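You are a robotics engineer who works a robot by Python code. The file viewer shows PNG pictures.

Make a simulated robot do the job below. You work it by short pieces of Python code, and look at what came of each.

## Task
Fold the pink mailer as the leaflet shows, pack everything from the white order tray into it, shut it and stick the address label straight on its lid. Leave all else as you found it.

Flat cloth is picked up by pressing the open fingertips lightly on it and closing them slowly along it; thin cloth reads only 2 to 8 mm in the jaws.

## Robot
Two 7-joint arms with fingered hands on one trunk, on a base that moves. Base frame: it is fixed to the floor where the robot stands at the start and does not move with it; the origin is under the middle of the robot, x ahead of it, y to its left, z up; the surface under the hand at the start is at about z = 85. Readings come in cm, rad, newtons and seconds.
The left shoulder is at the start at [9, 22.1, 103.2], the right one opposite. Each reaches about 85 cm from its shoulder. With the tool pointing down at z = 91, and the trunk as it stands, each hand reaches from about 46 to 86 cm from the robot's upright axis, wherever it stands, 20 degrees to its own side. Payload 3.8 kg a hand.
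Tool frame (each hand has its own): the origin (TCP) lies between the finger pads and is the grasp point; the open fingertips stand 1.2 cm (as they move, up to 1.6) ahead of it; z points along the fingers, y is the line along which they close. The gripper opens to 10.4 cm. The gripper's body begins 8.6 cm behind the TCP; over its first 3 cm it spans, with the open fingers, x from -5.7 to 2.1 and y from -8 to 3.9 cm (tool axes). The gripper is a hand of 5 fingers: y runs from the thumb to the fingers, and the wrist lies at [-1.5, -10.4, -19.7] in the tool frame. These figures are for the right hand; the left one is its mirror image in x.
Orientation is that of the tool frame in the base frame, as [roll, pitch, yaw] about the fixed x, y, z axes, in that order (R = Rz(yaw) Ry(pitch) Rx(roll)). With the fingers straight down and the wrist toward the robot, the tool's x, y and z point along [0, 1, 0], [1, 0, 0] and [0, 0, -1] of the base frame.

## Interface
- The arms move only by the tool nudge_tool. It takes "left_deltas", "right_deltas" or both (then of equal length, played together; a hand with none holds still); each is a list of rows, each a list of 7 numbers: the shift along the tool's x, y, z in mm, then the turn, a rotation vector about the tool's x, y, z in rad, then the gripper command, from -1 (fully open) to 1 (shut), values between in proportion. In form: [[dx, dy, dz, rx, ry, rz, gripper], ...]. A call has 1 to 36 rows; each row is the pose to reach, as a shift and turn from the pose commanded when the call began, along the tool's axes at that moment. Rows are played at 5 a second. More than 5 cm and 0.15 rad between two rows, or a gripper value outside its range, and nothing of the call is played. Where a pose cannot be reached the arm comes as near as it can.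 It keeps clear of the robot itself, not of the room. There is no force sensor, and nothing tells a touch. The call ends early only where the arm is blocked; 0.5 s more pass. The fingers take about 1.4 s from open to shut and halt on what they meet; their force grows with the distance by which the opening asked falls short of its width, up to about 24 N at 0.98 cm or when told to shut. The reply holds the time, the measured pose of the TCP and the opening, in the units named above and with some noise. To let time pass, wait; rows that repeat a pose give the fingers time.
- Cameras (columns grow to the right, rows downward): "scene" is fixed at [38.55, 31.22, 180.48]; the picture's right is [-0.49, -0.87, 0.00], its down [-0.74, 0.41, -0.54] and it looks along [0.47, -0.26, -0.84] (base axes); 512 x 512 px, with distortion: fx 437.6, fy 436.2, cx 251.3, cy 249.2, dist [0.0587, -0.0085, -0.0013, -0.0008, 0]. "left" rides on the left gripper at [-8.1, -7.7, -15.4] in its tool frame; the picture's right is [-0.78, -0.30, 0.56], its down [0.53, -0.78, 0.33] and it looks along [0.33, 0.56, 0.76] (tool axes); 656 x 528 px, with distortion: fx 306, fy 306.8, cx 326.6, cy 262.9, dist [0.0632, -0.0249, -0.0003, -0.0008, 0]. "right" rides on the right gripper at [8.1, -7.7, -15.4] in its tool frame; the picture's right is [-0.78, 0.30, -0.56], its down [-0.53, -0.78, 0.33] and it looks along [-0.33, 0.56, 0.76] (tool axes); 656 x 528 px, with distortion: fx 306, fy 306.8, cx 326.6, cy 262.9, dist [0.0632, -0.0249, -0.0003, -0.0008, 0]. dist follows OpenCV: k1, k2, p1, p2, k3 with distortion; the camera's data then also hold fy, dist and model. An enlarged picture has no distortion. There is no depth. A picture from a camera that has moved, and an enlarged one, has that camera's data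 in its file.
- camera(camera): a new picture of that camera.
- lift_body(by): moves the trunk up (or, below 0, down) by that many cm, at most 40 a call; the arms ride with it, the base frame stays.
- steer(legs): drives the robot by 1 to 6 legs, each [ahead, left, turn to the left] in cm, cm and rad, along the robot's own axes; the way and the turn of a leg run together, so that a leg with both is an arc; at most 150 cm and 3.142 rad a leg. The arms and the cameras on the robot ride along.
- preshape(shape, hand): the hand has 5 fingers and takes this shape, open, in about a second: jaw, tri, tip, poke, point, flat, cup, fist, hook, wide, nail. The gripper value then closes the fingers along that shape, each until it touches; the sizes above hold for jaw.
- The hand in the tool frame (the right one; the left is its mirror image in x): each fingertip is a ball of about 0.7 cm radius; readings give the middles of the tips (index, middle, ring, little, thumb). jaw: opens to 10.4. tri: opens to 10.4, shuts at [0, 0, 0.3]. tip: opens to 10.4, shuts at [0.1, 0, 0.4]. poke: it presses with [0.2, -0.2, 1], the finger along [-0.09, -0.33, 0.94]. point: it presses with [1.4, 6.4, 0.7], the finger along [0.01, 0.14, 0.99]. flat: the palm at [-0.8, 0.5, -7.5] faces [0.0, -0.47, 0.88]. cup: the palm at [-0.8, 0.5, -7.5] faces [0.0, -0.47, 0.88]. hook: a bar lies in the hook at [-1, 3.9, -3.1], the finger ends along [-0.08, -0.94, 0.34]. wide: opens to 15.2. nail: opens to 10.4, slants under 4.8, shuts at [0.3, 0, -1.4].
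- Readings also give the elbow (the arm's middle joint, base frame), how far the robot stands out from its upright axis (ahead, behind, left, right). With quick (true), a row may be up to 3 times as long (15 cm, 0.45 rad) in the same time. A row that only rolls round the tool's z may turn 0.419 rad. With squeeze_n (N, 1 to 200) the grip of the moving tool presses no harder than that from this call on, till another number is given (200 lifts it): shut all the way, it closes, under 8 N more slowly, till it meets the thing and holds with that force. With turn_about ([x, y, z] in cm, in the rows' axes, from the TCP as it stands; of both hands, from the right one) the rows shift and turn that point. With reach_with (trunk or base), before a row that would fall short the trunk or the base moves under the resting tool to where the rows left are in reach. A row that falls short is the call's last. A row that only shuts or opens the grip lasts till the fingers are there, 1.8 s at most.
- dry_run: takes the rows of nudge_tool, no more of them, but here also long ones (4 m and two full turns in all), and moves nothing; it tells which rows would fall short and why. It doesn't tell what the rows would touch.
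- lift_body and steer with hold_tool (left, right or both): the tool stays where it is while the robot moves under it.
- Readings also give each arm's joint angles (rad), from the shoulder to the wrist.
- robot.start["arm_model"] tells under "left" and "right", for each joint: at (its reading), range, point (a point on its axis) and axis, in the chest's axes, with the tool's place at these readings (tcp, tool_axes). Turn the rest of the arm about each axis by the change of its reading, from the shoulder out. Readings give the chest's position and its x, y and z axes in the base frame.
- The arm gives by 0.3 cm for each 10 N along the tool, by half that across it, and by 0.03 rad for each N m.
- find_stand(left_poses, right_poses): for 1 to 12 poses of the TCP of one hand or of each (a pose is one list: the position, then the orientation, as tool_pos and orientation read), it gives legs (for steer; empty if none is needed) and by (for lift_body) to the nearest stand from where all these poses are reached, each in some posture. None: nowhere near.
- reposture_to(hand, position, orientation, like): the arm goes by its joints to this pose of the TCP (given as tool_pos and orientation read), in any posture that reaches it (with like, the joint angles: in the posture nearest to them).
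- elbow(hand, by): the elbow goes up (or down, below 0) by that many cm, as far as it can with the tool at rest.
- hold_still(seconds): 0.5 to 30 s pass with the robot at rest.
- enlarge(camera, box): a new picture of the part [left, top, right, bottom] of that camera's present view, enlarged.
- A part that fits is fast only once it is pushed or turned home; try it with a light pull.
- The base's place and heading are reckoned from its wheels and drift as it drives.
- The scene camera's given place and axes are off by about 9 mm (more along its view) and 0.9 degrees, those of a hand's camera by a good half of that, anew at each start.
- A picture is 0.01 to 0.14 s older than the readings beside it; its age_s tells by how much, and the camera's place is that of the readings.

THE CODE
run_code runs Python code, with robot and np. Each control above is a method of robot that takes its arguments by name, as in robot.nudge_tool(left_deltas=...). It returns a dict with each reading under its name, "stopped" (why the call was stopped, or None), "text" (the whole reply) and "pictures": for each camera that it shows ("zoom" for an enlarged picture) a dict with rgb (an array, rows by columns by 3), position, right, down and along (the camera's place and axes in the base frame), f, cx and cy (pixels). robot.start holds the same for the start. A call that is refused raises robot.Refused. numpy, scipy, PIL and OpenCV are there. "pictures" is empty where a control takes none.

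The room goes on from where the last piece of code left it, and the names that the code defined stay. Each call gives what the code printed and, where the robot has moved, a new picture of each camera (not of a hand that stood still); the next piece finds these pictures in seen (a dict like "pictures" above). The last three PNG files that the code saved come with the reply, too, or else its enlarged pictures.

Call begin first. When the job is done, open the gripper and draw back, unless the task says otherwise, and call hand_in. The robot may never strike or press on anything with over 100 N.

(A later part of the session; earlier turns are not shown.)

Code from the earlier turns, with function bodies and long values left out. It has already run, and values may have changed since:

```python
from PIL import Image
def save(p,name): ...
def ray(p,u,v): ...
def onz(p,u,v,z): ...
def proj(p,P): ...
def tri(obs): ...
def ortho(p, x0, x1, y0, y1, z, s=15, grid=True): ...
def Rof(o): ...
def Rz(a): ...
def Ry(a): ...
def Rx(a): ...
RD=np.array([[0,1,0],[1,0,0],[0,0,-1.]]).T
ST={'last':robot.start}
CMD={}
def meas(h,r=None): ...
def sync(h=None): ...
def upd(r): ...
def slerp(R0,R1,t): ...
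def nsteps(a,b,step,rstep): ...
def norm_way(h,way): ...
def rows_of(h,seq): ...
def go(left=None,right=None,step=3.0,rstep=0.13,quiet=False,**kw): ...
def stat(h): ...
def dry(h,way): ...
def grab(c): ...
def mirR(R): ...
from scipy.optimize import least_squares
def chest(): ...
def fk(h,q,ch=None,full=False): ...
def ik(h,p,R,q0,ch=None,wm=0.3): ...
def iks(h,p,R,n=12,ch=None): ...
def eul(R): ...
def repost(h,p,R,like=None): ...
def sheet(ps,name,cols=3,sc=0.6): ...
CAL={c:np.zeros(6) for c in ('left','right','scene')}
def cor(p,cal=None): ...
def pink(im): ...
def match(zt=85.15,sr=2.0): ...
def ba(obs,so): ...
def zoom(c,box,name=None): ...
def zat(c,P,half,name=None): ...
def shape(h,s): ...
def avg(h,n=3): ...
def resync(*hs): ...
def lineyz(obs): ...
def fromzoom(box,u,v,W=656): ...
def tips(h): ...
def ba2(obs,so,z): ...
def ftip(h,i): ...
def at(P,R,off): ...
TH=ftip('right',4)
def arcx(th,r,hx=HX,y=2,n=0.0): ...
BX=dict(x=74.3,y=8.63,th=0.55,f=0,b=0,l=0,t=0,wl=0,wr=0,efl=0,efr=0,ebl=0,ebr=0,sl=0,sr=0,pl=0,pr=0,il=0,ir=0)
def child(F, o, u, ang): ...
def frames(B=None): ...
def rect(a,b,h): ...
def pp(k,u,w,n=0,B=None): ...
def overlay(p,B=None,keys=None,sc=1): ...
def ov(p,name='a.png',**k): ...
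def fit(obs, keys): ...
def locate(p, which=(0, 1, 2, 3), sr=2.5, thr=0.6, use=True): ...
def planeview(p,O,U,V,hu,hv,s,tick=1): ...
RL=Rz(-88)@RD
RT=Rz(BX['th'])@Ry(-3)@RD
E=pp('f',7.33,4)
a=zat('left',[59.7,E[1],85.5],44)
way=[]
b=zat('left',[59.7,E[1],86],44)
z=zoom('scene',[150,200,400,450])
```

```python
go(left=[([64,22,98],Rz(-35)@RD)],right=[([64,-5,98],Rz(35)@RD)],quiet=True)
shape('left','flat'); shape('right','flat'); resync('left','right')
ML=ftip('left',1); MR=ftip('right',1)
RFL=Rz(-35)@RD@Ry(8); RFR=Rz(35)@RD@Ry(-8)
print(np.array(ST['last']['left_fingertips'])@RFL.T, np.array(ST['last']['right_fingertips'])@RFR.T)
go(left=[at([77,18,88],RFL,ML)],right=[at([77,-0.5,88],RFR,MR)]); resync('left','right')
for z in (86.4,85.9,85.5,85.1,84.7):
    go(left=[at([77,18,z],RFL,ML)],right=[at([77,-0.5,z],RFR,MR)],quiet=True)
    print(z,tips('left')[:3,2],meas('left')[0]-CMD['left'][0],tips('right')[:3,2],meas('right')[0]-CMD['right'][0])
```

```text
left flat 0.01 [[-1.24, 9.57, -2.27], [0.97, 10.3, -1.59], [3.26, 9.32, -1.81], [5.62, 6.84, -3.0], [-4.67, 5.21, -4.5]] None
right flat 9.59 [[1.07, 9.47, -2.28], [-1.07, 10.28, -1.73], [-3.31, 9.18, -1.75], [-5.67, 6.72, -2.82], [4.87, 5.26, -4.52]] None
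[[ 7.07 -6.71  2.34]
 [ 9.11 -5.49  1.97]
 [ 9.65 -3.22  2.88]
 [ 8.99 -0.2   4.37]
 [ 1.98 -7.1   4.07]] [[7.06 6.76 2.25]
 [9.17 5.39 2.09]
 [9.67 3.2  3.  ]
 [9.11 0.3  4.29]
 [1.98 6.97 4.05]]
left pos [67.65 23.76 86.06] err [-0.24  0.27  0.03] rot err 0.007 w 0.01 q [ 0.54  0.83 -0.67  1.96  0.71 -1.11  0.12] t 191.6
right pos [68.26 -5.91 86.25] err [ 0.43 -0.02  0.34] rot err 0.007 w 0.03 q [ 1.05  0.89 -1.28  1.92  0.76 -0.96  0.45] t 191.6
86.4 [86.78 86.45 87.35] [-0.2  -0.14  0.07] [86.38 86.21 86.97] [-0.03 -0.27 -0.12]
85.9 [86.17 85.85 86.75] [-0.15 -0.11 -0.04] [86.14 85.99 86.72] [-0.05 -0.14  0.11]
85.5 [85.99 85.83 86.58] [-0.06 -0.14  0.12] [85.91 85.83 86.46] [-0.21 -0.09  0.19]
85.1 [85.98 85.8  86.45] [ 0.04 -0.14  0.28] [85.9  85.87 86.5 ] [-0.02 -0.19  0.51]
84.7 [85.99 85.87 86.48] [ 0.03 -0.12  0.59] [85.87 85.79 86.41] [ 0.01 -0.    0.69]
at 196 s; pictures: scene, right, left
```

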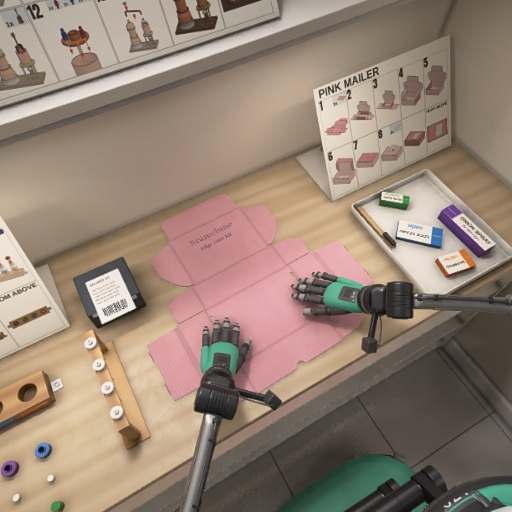

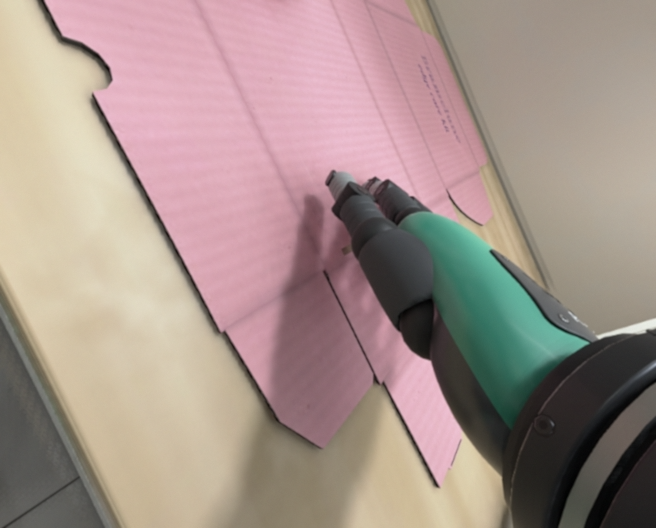

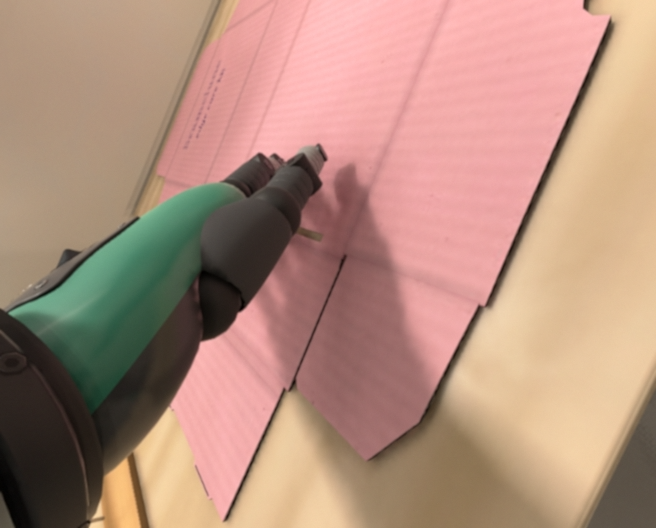

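```python
z=zoom('scene',[140,185,380,425]); locate(z,(1,2,3))
def boxmove(P,dx,dy,dth):
    c=np.array([BX['x'],BX['y'],0]); return Rz(dth)@(np.array(P,float)-c)+c+[dx,dy,0]
PL,PR=[77,18,85.3],[77,-0.5,85.3]
go(left=[at(PL,RFL,ML)],right=[at(PR,RFR,MR)],quiet=True)
dth=0.5-BX['th']
go(left=[at(boxmove(PL,-7,-0.5,dth),Rz(dth)@RFL,ML)],right=[at(boxmove(PR,-7,-0.5,dth),Rz(dth)@RFR,MR)],step=0.6)
BX['x']-=7;BX['y']-=0.5;BX['th']+=dth
z=zoom('scene',[150,200,400,450]); locate(z,(1,3)); ov(z,sc=1.4)
```

```text
1 0.52 [-0.31  0.06]; 2 0.31 [-1.   2.5]; 3 0.72 [0.5  0.06]; {'x': 75.27, 'y': 8.81, 'th': 2.88}
left pos [61.8  23.24 83.62] err [ 0.29 -0.05  0.29] rot err 0.019 w 0.0 q [ 0.35  0.94 -0.66  2.13  0.62 -1.02  0.22] t 200.4
right pos [60.18 -5.75 83.46] err [-0.05  0.31  0.25] rot err 0.021 w 9.61 q [ 0.89  1.02 -1.31  2.17  0.49 -0.99  0.7 ] t 200.4
1 0.34 [-1.81  0.5 ]; 3 0.56 [1.06 0.5 ]; {'x': 68.27, 'y': 8.31, 'th': 0.5}
at 200 s; pictures: scene, right, left, a.png
```

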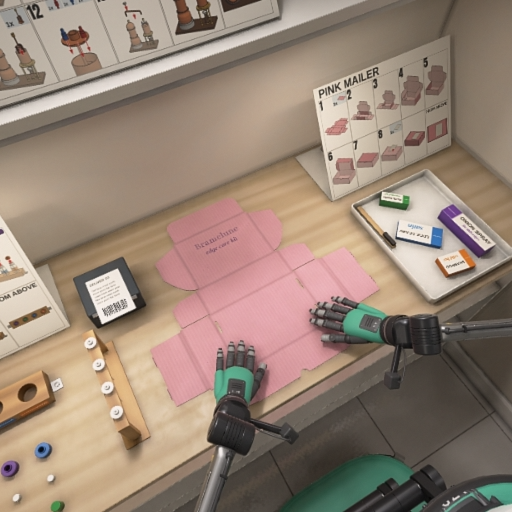

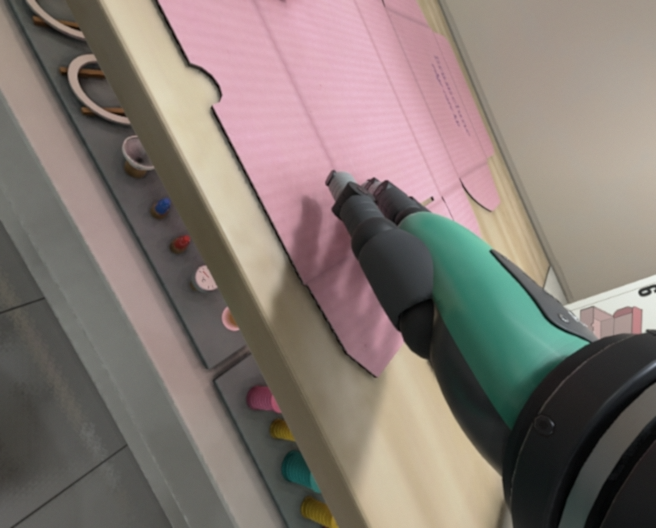

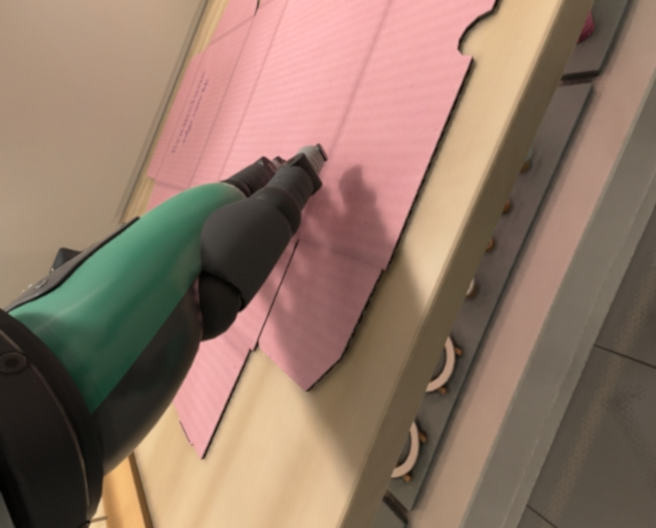

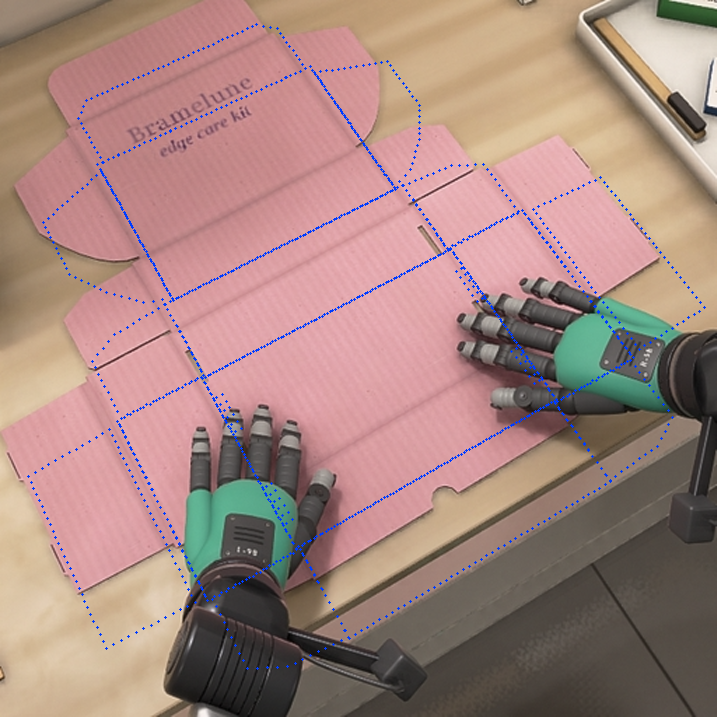

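```python
go(left=[([62,24,92],None),([68,28,100],RD)],right=[([60,-6,92],None),([68,-14,100],RD)],quiet=True)
shape('left','nail'); shape('right','nail')
go(left=[(None,None,0.2)]*3,right=[(None,None,0.2)]*3,quiet=True); resync('left','right')
BX.update(x=73.3,y=8.2,th=1)
z=zoom('scene',[140,185,380,425]); locate(z,(1,2,3)); ov(z,sc=1.4)
IL,IR=ftip('left',0),ftip('right',0); print(IL,IR,ftip('left',4),ftip('right',4))
print(pp('il',2.5,7.3),pp('il',2.5,-7.3),pp('ir',2.5,7.3))
```

```text
left nail 9.62 [[0.01, 5.49, 0.26], [0.93, -0.3, -4.42], [2.48, -0.7, -5.24], [3.79, -0.78, -5.61], [-1.08, -5.23, 0.37]] None
right nail 9.99 [[0.11, 5.93, 0.19], [-0.92, -0.26, -4.56], [-2.55, -0.76, -4.92], [-3.78, -0.78, -5.59], [0.96, -5.32, 0.39]] None
1 0.98 [-0.31  0.56]; 2 0.96 [-0.06  0.5 ]; 3 0.95 [-0.12  0.56]; {'x': 73.09, 'y': 8.72, 'th': 1.54}
[-0.09  2.75 -1.37] [ 0.16  2.8  -1.42] [-0.05 -2.78 -1.51] [ 0.2  -2.9  -1.51]
[65.18 31.04 85.1 ] [79.78 31.43 85.1 ] [ 80.99 -13.59  85.1 ]
at 208 s; pictures: scene, right, left, a.png
```

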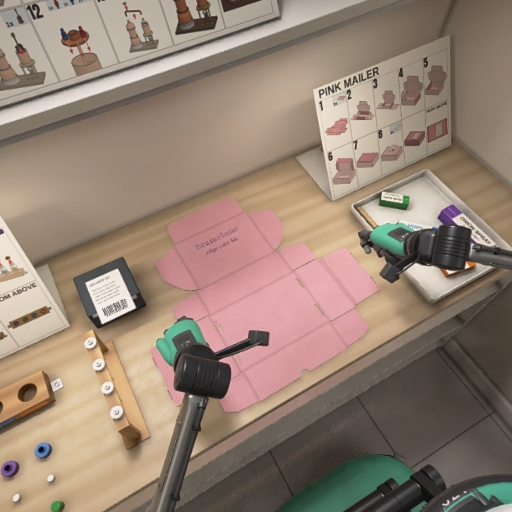

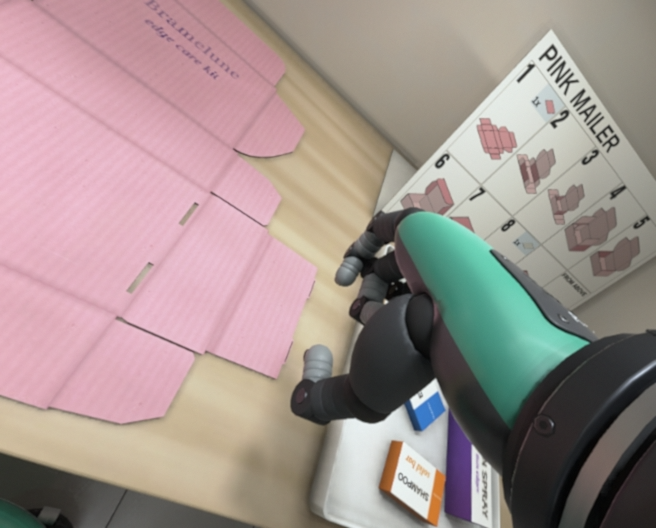

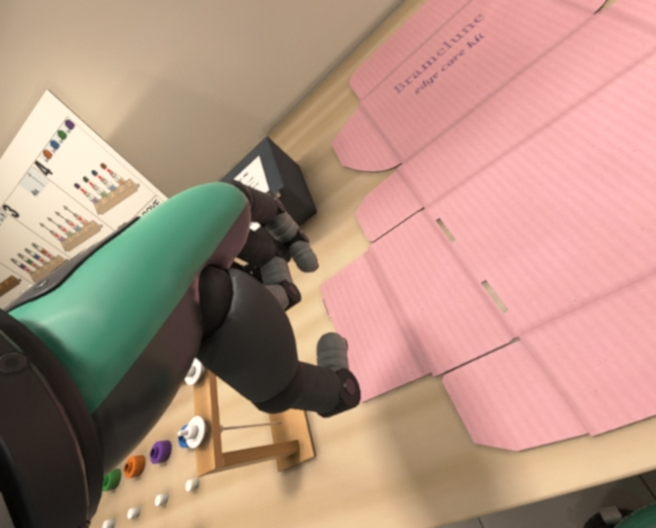

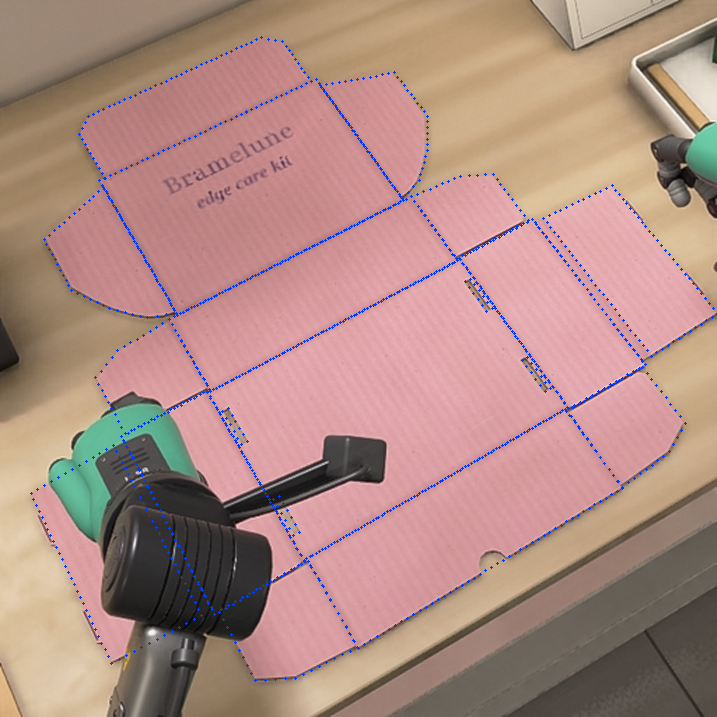

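```python
RI=Ry(4)@RD
A=np.array([81.6,31,0]); Bp=np.array([82.8,-13.4,0]); U=np.array([0,0,1.])
go(left=[at(A+92*U,RI,IL),at(A+87.5*U,RI,IL)],right=[at(Bp+92*U,RI,IR),at(Bp+87.5*U,RI,IR)],quiet=True); resync('left','right')
for z in (86.3,85.9,85.75):
    go(left=[at(A+z*U,RI,IL)],right=[at(Bp+z*U,RI,IR)],quiet=True); print(z,tips('left')[[0,4]].ravel(),tips('right')[[0,4]].ravel())
go(left=[at([76,31,85.75],RI,IL)],right=[at([76.5,-13.4,85.75],RI,IR)],step=0.6)
BX.update(x=68.6,th=0.6)
z=zoom('scene',[150,200,400,450]); locate(z,(1,2,3)); ov(z,sc=1.4)
```

```text
86.3 [81.56 31.01 86.23 76.06 31.06 86.77] [ 83.02 -13.52  86.2   77.34 -13.46  86.67]
85.9 [81.69 31.07 85.79 76.19 31.12 86.33] [ 82.85 -13.47  85.79  77.17 -13.41  86.26]
85.75 [81.71 31.07 85.75 76.2  31.11 86.26] [ 82.71 -13.54  85.81  77.03 -13.48  86.28]
left pos [73.25 31.07 84.61] err [ 0.09 -0.02  0.03] rot err 0.002 w 4.3 q [ 0.62  0.75 -0.61  1.7   0.59 -1.23  0.58] t 216.6
right pos [ 73.73 -13.49  84.58] err [0.12 0.07 0.05] rot err 0.006 w 4.34 q [ 1.03  0.84 -1.18  1.66  0.73 -1.11  0.86] t 216.6
1 0.4 [-0.38  1.38]; 2 0.92 [0.06 0.  ]; 3 0.93 [0.06 0.06]; {'x': 68.58, 'y': 8.76, 'th': 1.04}
at 217 s; pictures: scene, right, left, a.png
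```

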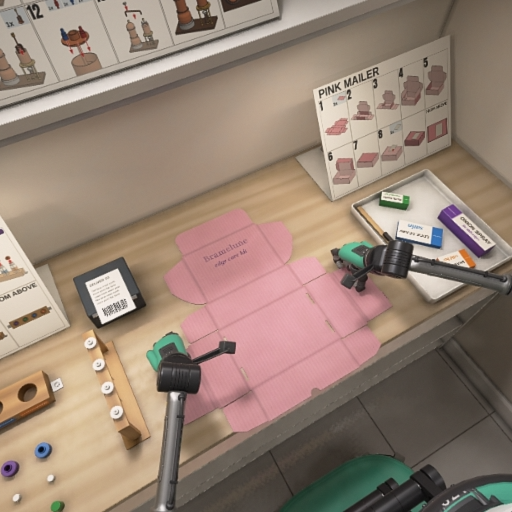

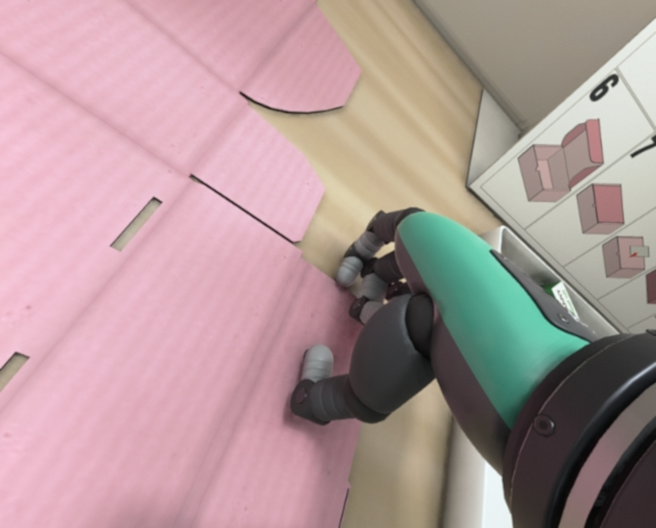

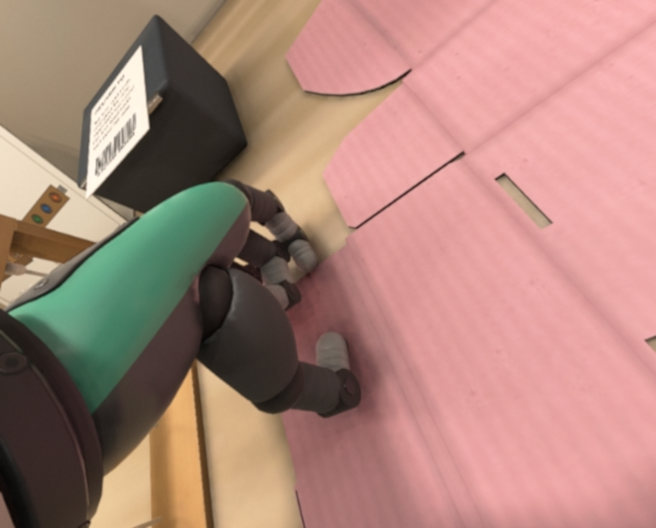

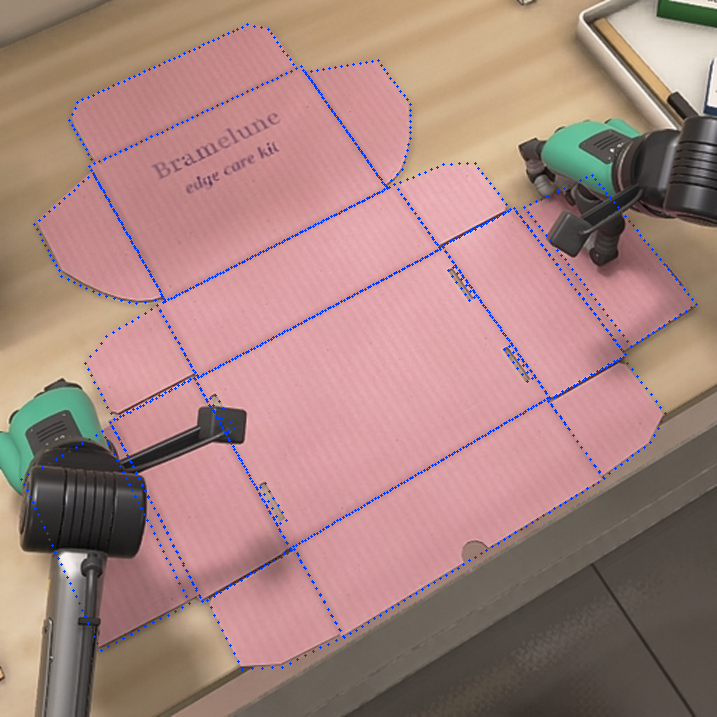

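```python
go(left=[at([68.1,31,85.75],RI,IL)],right=[at([68.3,-13.4,85.75],RI,IR)],step=0.6)
go(left=[at([69,31,86],RI,IL),([66,29,100],Rz(-15)@RD)],right=[at([69.2,-13.4,86],RI,IR),([66,-13,100],Rz(15)@RD)],quiet=True)
r=upd(robot.steer(legs=[[-9,0,0]])); print(r['robot x, y, heading'],r['stopped']); resync('left','right')
BX.update(x=60.6,th=0.6)
z=zoom('scene',[160,225,400,465]); locate(z); ov(z,sc=1.4)
locate(grab('left'),use=False); locate(grab('right'),use=False)
```

```text
left pos [65.29 30.88 84.64] err [ 0.03 -0.21  0.06] rot err 0.002 w 4.25 q [ 0.39  0.93 -0.54  2.02  0.58 -1.25  0.73] t 219.9
right pos [ 65.51 -13.52  84.76] err [0.1  0.04 0.23] rot err 0.006 w 4.34 q [ 0.91  1.03 -1.17  2.    0.65 -1.16  1.03] t 219.9
[8.82, 6.9, -0.012] None
0 0.95 [0.12 0.  ]; 1 0.97 [ 0.   -0.06]; 2 0.87 [0.25 0.  ]; 3 0.91 [-0.06 -0.06]; {'x': 60.68, 'y': 8.73, 'th': 0.62}
0 0.95 [0.   0.06]; 1 0.97 [-0.19  0.06]; 2 0.91 [-1.94  2.38]; 3 0.85 [-0.06  0.06]; {'x': 60.68, 'y': 8.73, 'th': 0.62}
0 0.14 [ 2.44 -1.56]; 1 0.86 [-0.12 -0.06]; 2 0.91 [-0.06  0.  ]; 3 0.93 [-0.25 -0.06]; {'x': 60.68, 'y': 8.73, 'th': 0.62}
at 225 s; pictures: scene, right, left, a.png
```

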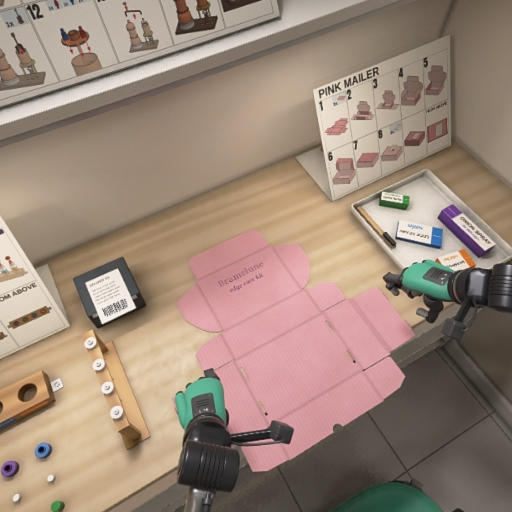

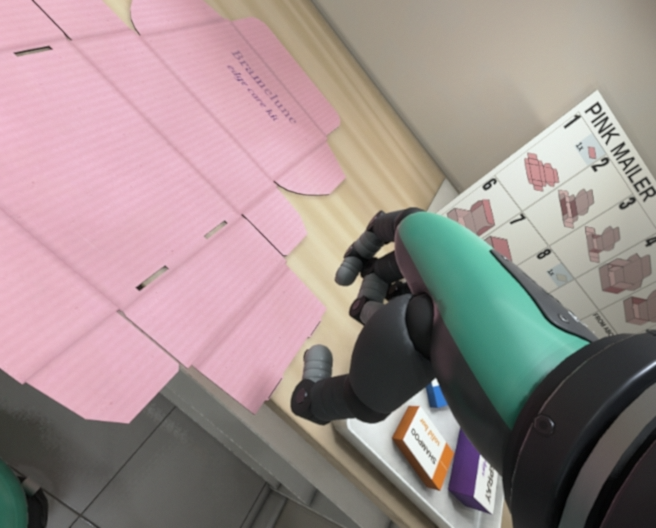

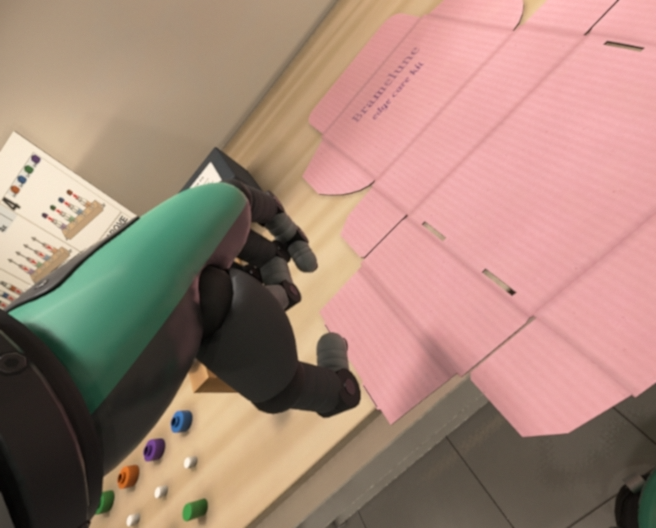

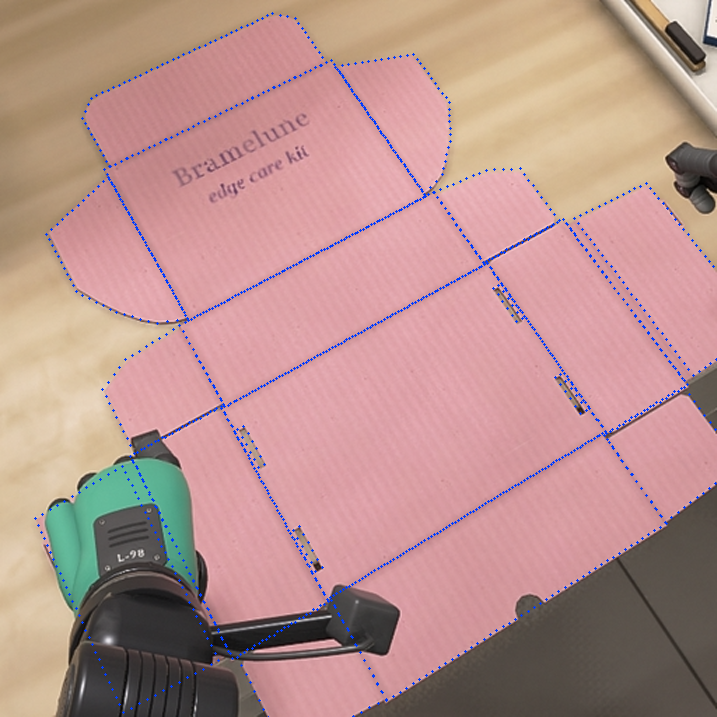

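```python
RH=Rz(-75)@RD@Ry(8)
print(dry('left',[at([63,11,96],RH,ML),at([63,11,85],RH,ML)]))
TH=ftip('right',4)
def RTt(t,yaw=10): return Rz(yaw)@Ry(-t)@RD
def fpos(th,r=6.3,w=5.5): 
    B=dict(BX);B['f']=th; return pp('f',r,w,-0.85,B)
print(fpos(0),fpos(90))
print(dry('right',[at([42,3,95],RTt(30),TH),at([42,3,83.5],RTt(30),TH),at(fpos(-4),RTt(30),TH),at(fpos(60),RTt(25),TH),at(fpos(120),RTt(20),TH)]))
```

```text
every row is in reach
left fingertips at the last pose, as now bent (base frame): [[60.0, 18.2, 84.4], [59.6, 21.5, 87.8], [61.0, 22.1, 88.8], [61.9, 22.5, 89.7], [58.5, 23.6, 84.5]]
[46.81  3.07 84.25] [52.26  3.13 91.4 ]
right hand would fall short: row 1, 2 (row 1: joint 4 at its end (1 is at the shoulder); short by 9.1 cm and 0.227 rad; another posture of the arm reaches the last pose; with reach_with the robot looks for a place from which the rows are in reach)
right fingertips at the last pose, as now bent (base frame): [[60.8, 4.1, 92.8], [56.9, 2.4, 94.8], [56.6, 0.7, 95.6], [56.5, -0.5, 96.1], [55.4, 3.2, 91.0]]
at 225 s; pictures: scene
```

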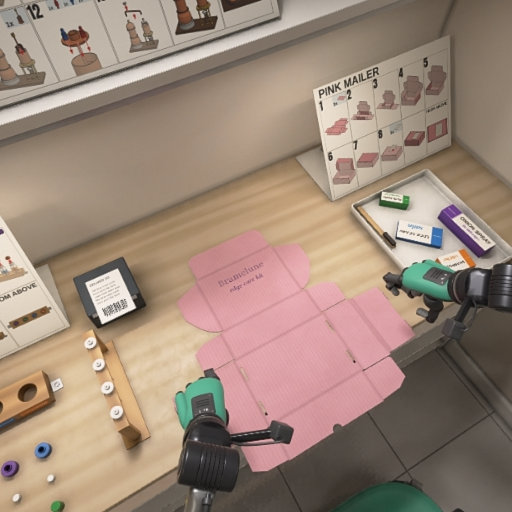

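```python
r=upd(robot.steer(legs=[[-6,0,0]])); print(r['robot x, y, heading'],r['stopped']); resync('left','right')
locate(grab('left'),(0,1),use=False); locate(grab('right'),(2,3),use=False)
shape('left','flat')
def hold(h,P,R,off,zc=85.0):
    P=np.array([P[0],P[1],0.])
    go(**{h:[at(P+96*U,R,off),at(P+88*U,R,off)]},quiet=True); resync(h)
    go(**{h:[at(P+86.3*U,R,off),at(P+zc*U,R,off)]},step=0.9,quiet=True); print('hold',h,tips(h)[:3].ravel(),'err',meas(h)[0]-CMD[h][0])
hold('left',(63,11),RH,ML)
print(dry('right',[at([43.5,3,93],RTt(30),TH),at([43.5,3,83.5],RTt(30),TH),at(fpos(-4),RTt(30),TH),at(fpos(60),RTt(25),TH),at(fpos(120),RTt(20),TH)]))
```

```text
[2.67, 7.07, -0.008] None
0 0.93 [-0.06  0.06]; 1 0.96 [-0.25  0.  ]; {'x': 60.68, 'y': 8.73, 'th': 0.62}
2 0.91 [-0.12  0.06]; 3 0.93 [-0.5  0. ]; {'x': 60.68, 'y': 8.73, 'th': 0.62}
left flat 9.58 [[-1.1, 9.44, -2.24], [1.09, 10.11, -1.27], [3.21, 8.93, -1.61], [5.7, 6.88, -2.96], [-4.82, 5.41, -4.68]] None
hold left [60.34 11.25 85.91 62.79 10.83 85.91 64.58 12.45 86.33] err [-0.24 -0.02  0.35]
every row is in reach
right fingertips at the last pose, as now bent (base frame): [[60.8, 4.1, 92.9], [56.9, 2.4, 94.9], [56.6, 0.7, 95.6], [56.5, -0.5, 96.1], [55.4, 3.2, 91.0]]
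at 235 s; pictures: scene, right, left
```

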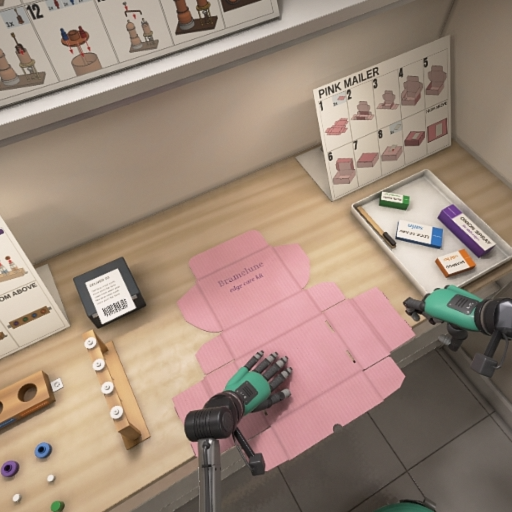

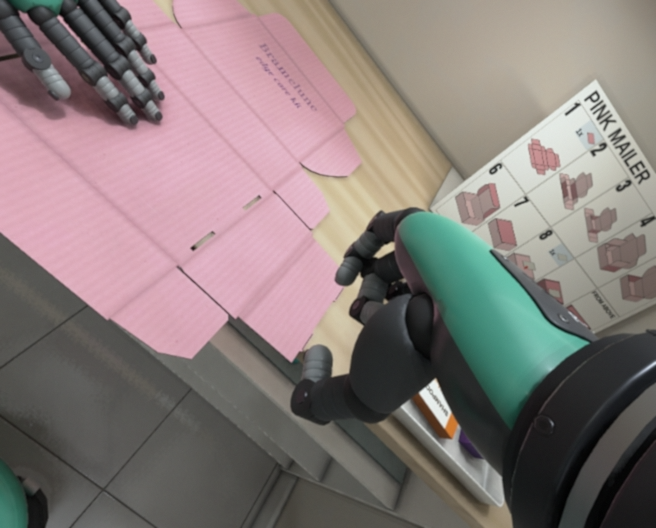

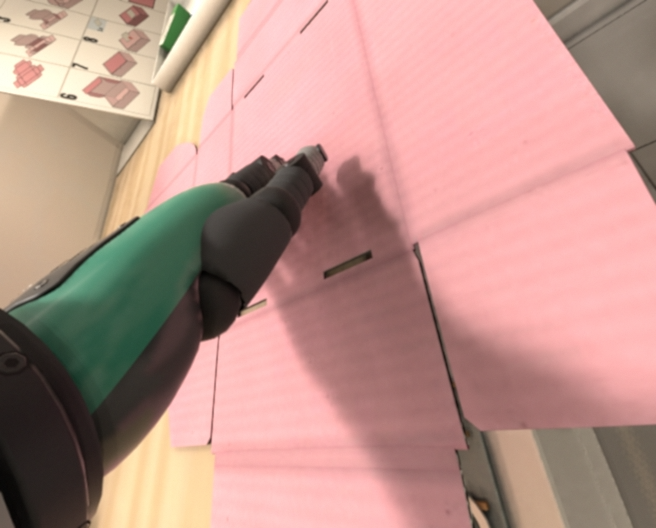

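```python
CAL['scene'][0]-=0.15; BX['x']-=0.15
go(right=[at([43.3,3,93],RTt(32),TH),at([43.3,3,87],RTt(32),TH)],quiet=True); resync('right')
go(right=[at([43.3,3,83.9],RTt(32),TH),at(fpos(-3),RTt(32),TH)],step=1.2)
go(right=[at(fpos(t),RTt(32-t*0.1),TH) for t in range(0,61,6)])
BX['f']=60; a=overlay(grab('left'),keys=['f','efl','base'])
go(right=[at(fpos(t),RTt(32-t*0.1),TH) for t in range(54,9,-6)])
BX['f']=40; pl=grab('left'); b=overlay(pl,keys=['f','efl','base'])
sheet([a,b],'a.png',2,0.9)
```

```text
right pos [50.06  3.22 84.26] err [ 0.1  -0.22  0.08] rot err 0.006 w 4.34 q [ 0.7   0.72 -1.38  2.04 -0.47 -1.11  1.5 ] t 240.5
right pos [52.24  3.2  90.05] err [-0.09 -0.27  0.  ] rot err 0.003 w 4.34 q [ 0.85  0.72 -1.29  2.1  -0.11 -1.18  1.3 ] t 243.1
right pos [50.11  3.23 85.88] err [ 0.24 -0.21  0.11] rot err 0.006 w 4.33 q [ 0.73  0.73 -1.36  2.08 -0.4  -1.14  1.45] t 246.0
at 246 s; pictures: scene, right, left, a.png
```

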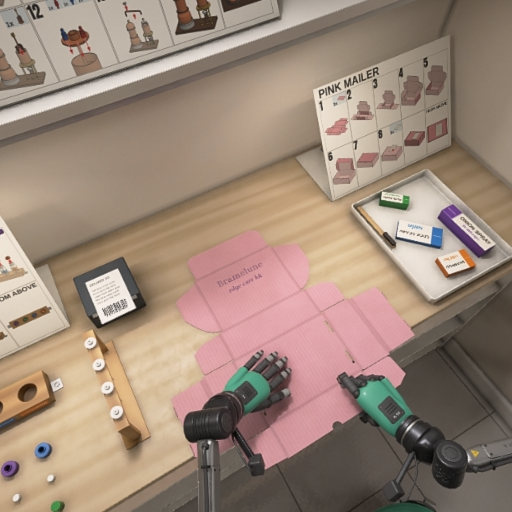

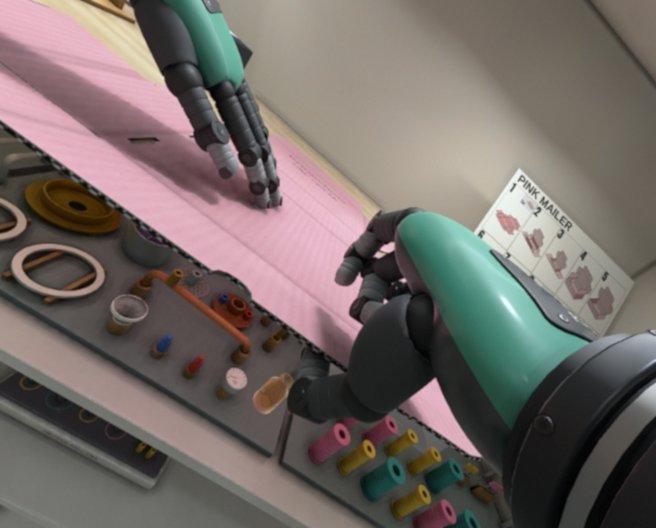

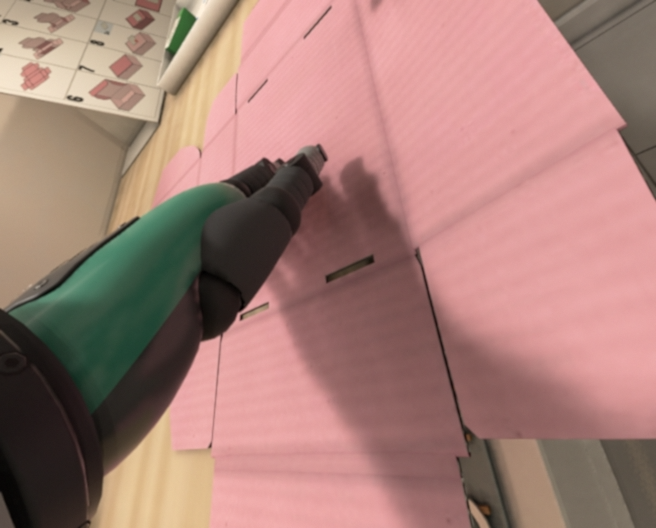

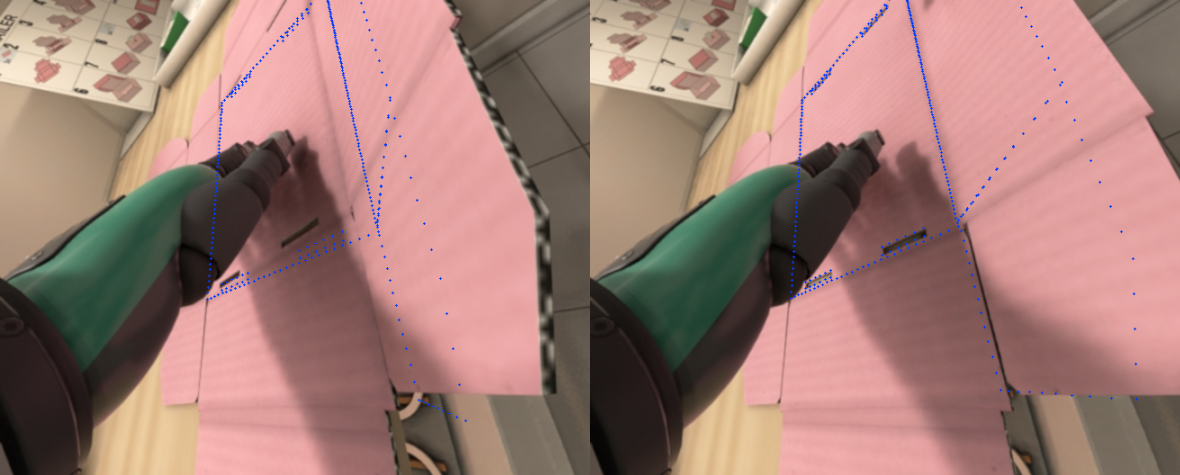

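```python
go(right=[at(fpos(-3),RTt(32),TH)],left=[at([63,13,92],RH,ML),([60.5,13,94],Rz(-85)@RD)],quiet=True)
shape('left','jaw'); go(left=[(None,None,1)]*2,quiet=True); print(ST['last']['left_fingertips'])
RJ=Rz(-85)@RD
go(left=[([60.5,12,88],RJ)],quiet=True); resync('left')
for z in (86.4,86.0,85.7,85.4):
    go(left=[([60.5,12,z],RJ)],quiet=True); print(z,tips('left')[:,2],meas('left')[0]-CMD['left'][0])
BX['f']=0
z=zoom('scene',[200,270,400,470]); ov(z,sc=1.4)
```

```text
left jaw 9.94 [[-0.63, 5.8, 0.27], [1.13, 6.17, 0.48], [2.74, 6.26, -0.06], [4.44, 6.03, -2.15], [-0.98, -5.31, 0.44]] None
[[-0.62, 4.66, 0.63], [1.11, 0.24, 0.4], [2.84, 1.37, 0.07], [4.32, 5.03, -1.41], [-0.11, 0.1, 0.1]]
86.4 [86.15 86.28 86.59 87.81 86.5 ] [0.   0.14 0.2 ]
86.0 [86.21 86.27 86.58 87.8  86.49] [0.04 0.13 0.59]
85.7 [86.13 86.19 86.5  87.73 86.41] [0.06 0.03 0.81]
85.4 [85.98 86.13 86.45 87.67 86.35] [-0.04  0.05  1.05]
at 260 s; pictures: scene, right, left, a.png
```

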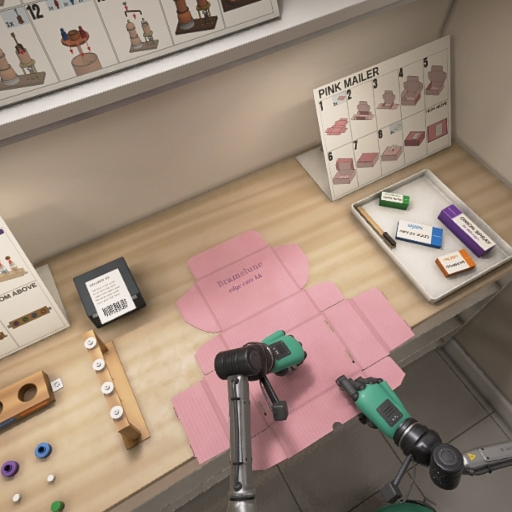

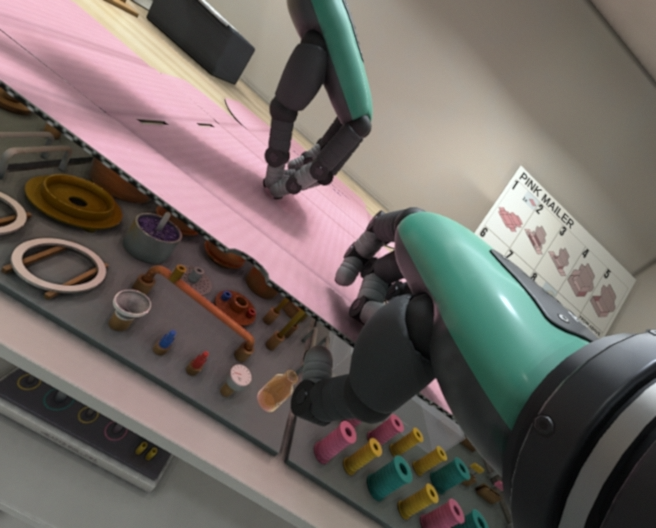

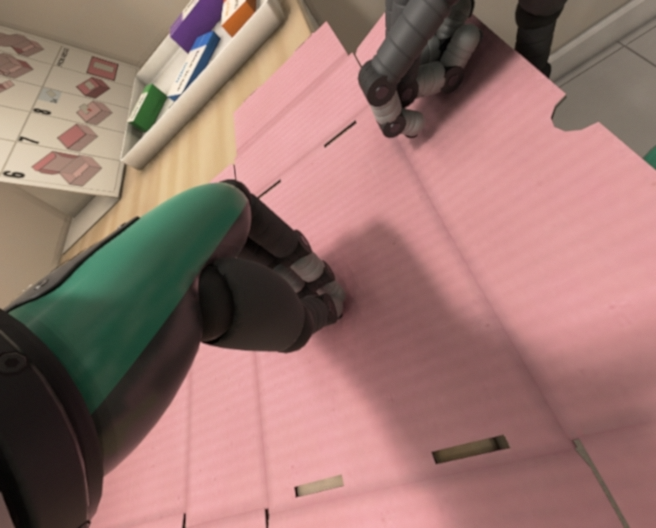

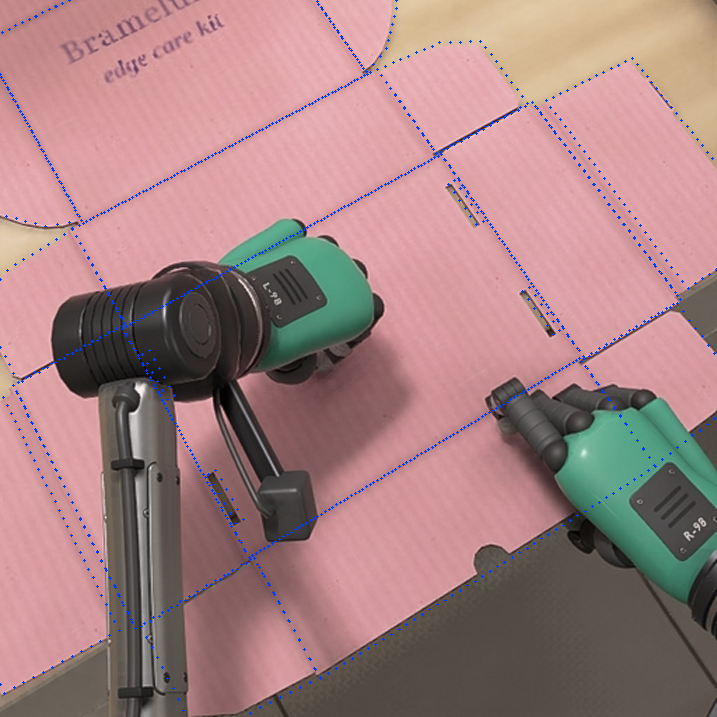

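```python
go(left=[([60.5,12,85.65],RJ)],quiet=True)
def tl(t): return 32-t*0.08
go(right=[at(fpos(t),RTt(tl(t)),TH) for t in range(0,61,6)]); stat('left')
go(right=[at(fpos(t),RTt(tl(t)),TH) for t in range(66,121,6)]); stat('left')
BX['f']=120; a=overlay(grab('left'),keys=['f','efl','base'])
go(right=[at(fpos(t),RTt(tl(t)),TH) for t in range(114,53,-6)])
BX['f']=85; pl=grab('left'); b=overlay(pl,keys=['f','efl','base'])
sheet([a,b],'a.png',2,0.9)
```

```text
right pos [52.55  3.17 90.19] err [ 0.22 -0.3   0.08] rot err 0.008 w 4.32 q [ 0.84  0.72 -1.29  2.1  -0.15 -1.17  1.31] t 263.1
left pos [60.7  11.77 86.52] err [ 0.2  -0.23  0.87] rot err 0.008 w 0.02 q [ 1.04  0.29 -0.79  1.02  1.33 -1.33 -1.07] t 263.1
right pos [58.54  3.38 90.82] err [-0.07 -0.16  0.13] rot err 0.007 w 4.32 q [ 0.96  0.62 -1.24  1.88  0.09 -1.1   1.18] t 265.6
left pos [60.7  11.77 86.53] err [ 0.2  -0.23  0.88] rot err 0.009 w 0.02 q [ 1.03  0.28 -0.79  1.01  1.33 -1.33 -1.07] t 265.6
right pos [51.99  3.26 89.96] err [ 0.17 -0.21  0.25] rot err 0.005 w 4.33 q [ 0.83  0.72 -1.29  2.11 -0.17 -1.18  1.31] t 268.3
at 268 s; pictures: scene, right, a.png
```

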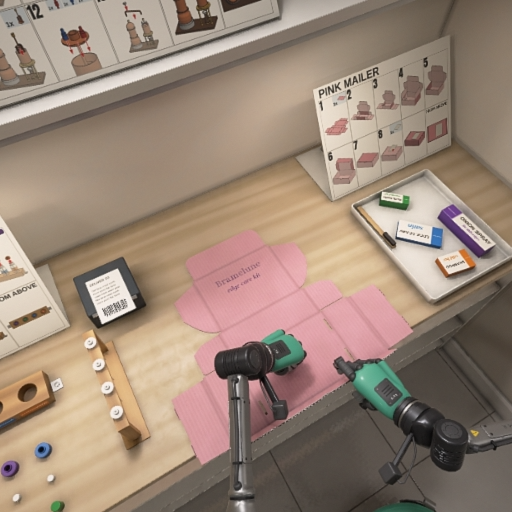

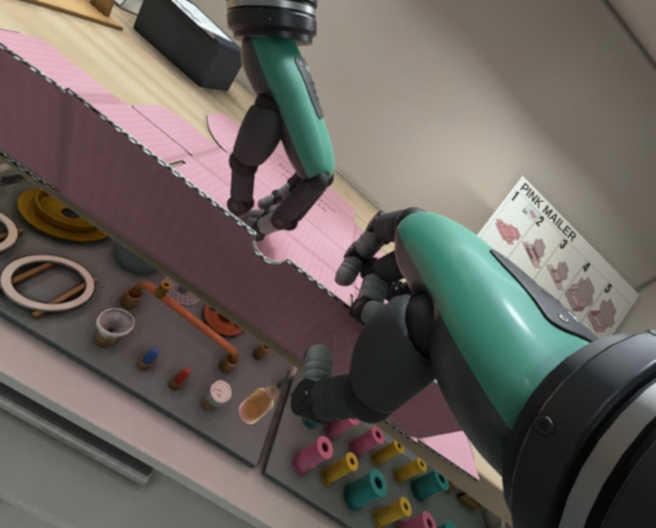

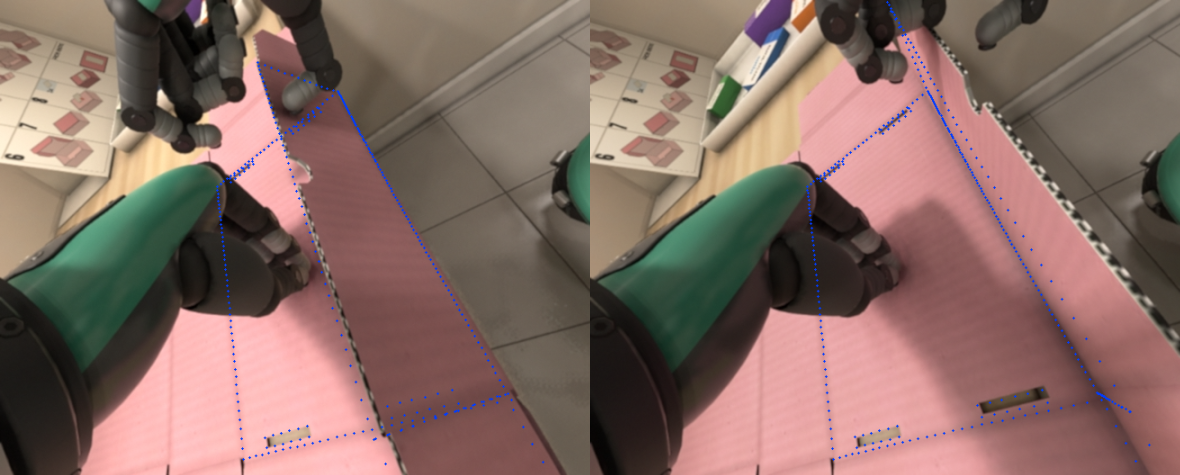

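```python
def angle_from_edge(p,u,v,key,panel,r):
    # hinge angle for which the pixel lies on the panel's line at distance r from its hinge
    o,d=ray(cor(p),u,v)
    def f(a):
        B=dict(BX);B[key]=a[0]; O,A=frames(B)[panel]; n=np.cross(d,A[:,1]); return [(O+A[:,0]*r-o)@n/np.linalg.norm(n)]
    return round(float(least_squares(f,[BX[key]]).x[0]),1)
print(angle_from_edge(pl,653,378,'f','f',7.33),angle_from_edge(pl,439,114,'f','f',7.33))
upd(robot.hold_still(seconds=15)); p2=grab('left')
d=np.abs(p2['rgb'].astype(int)-pl['rgb']).sum(2); print((d>90).sum())
Image.fromarray((p2['rgb']//2+pl['rgb']//2)).save('a.png')
```

```text
72.5 74.7
1731
at 283 s; pictures: scene, a.png
```

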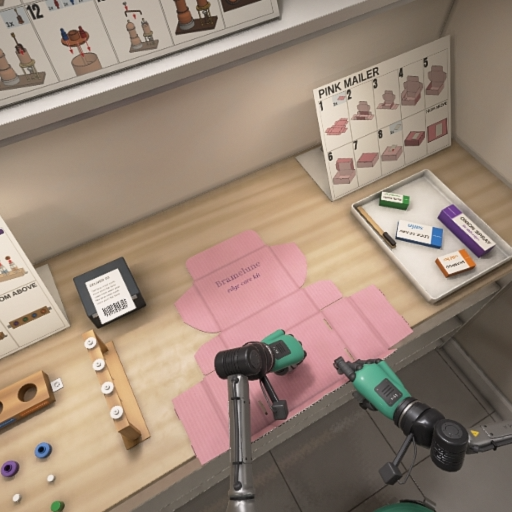

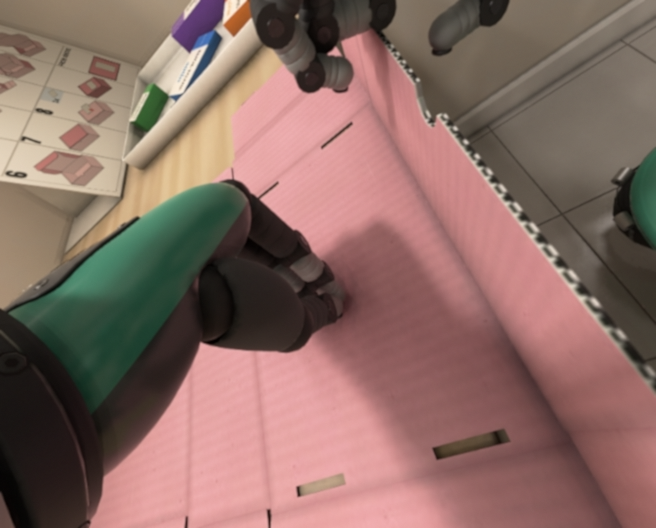

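```python
go(left=[([60.5,12,88],RJ),([62.5,12,88],RJ),([62.5,12,85.7],RJ)],step=1.2,quiet=True)
go(right=[at(fpos(t),RTt(tl(t)),TH) for t in list(range(60,133,8))+[136,139]]); stat('left')
BX['f']=139; pa=grab('left'); a=overlay(pa,keys=['f','efl','base'])
go(right=[at(fpos(t),RTt(tl(t)),TH) for t in range(131,66,-8)])
BX['f']=90; pl=grab('left'); b=overlay(pl,keys=['f','efl','base'])
sheet([a,b],'a.png',2,0.9)
```

```text
right pos [60.46  3.35 89.9 ] err [ 0.07 -0.21  0.4 ] rot err 0.006 w 4.24 q [ 0.98  0.58 -1.23  1.78  0.13 -1.05  1.14] t 287.8
left pos [62.61 11.99 86.51] err [ 0.11 -0.01  0.81] rot err 0.007 w 0.02 q [ 1.11  0.21 -0.78  0.84  1.33 -1.33 -1.15] t 287.8
right pos [53.19  2.98 90.64] err [ 0.22 -0.5   0.12] rot err 0.006 w 4.23 q [ 0.87  0.71 -1.28  2.09 -0.1  -1.18  1.29] t 290.6
at 291 s; pictures: scene, right, left, a.png
```

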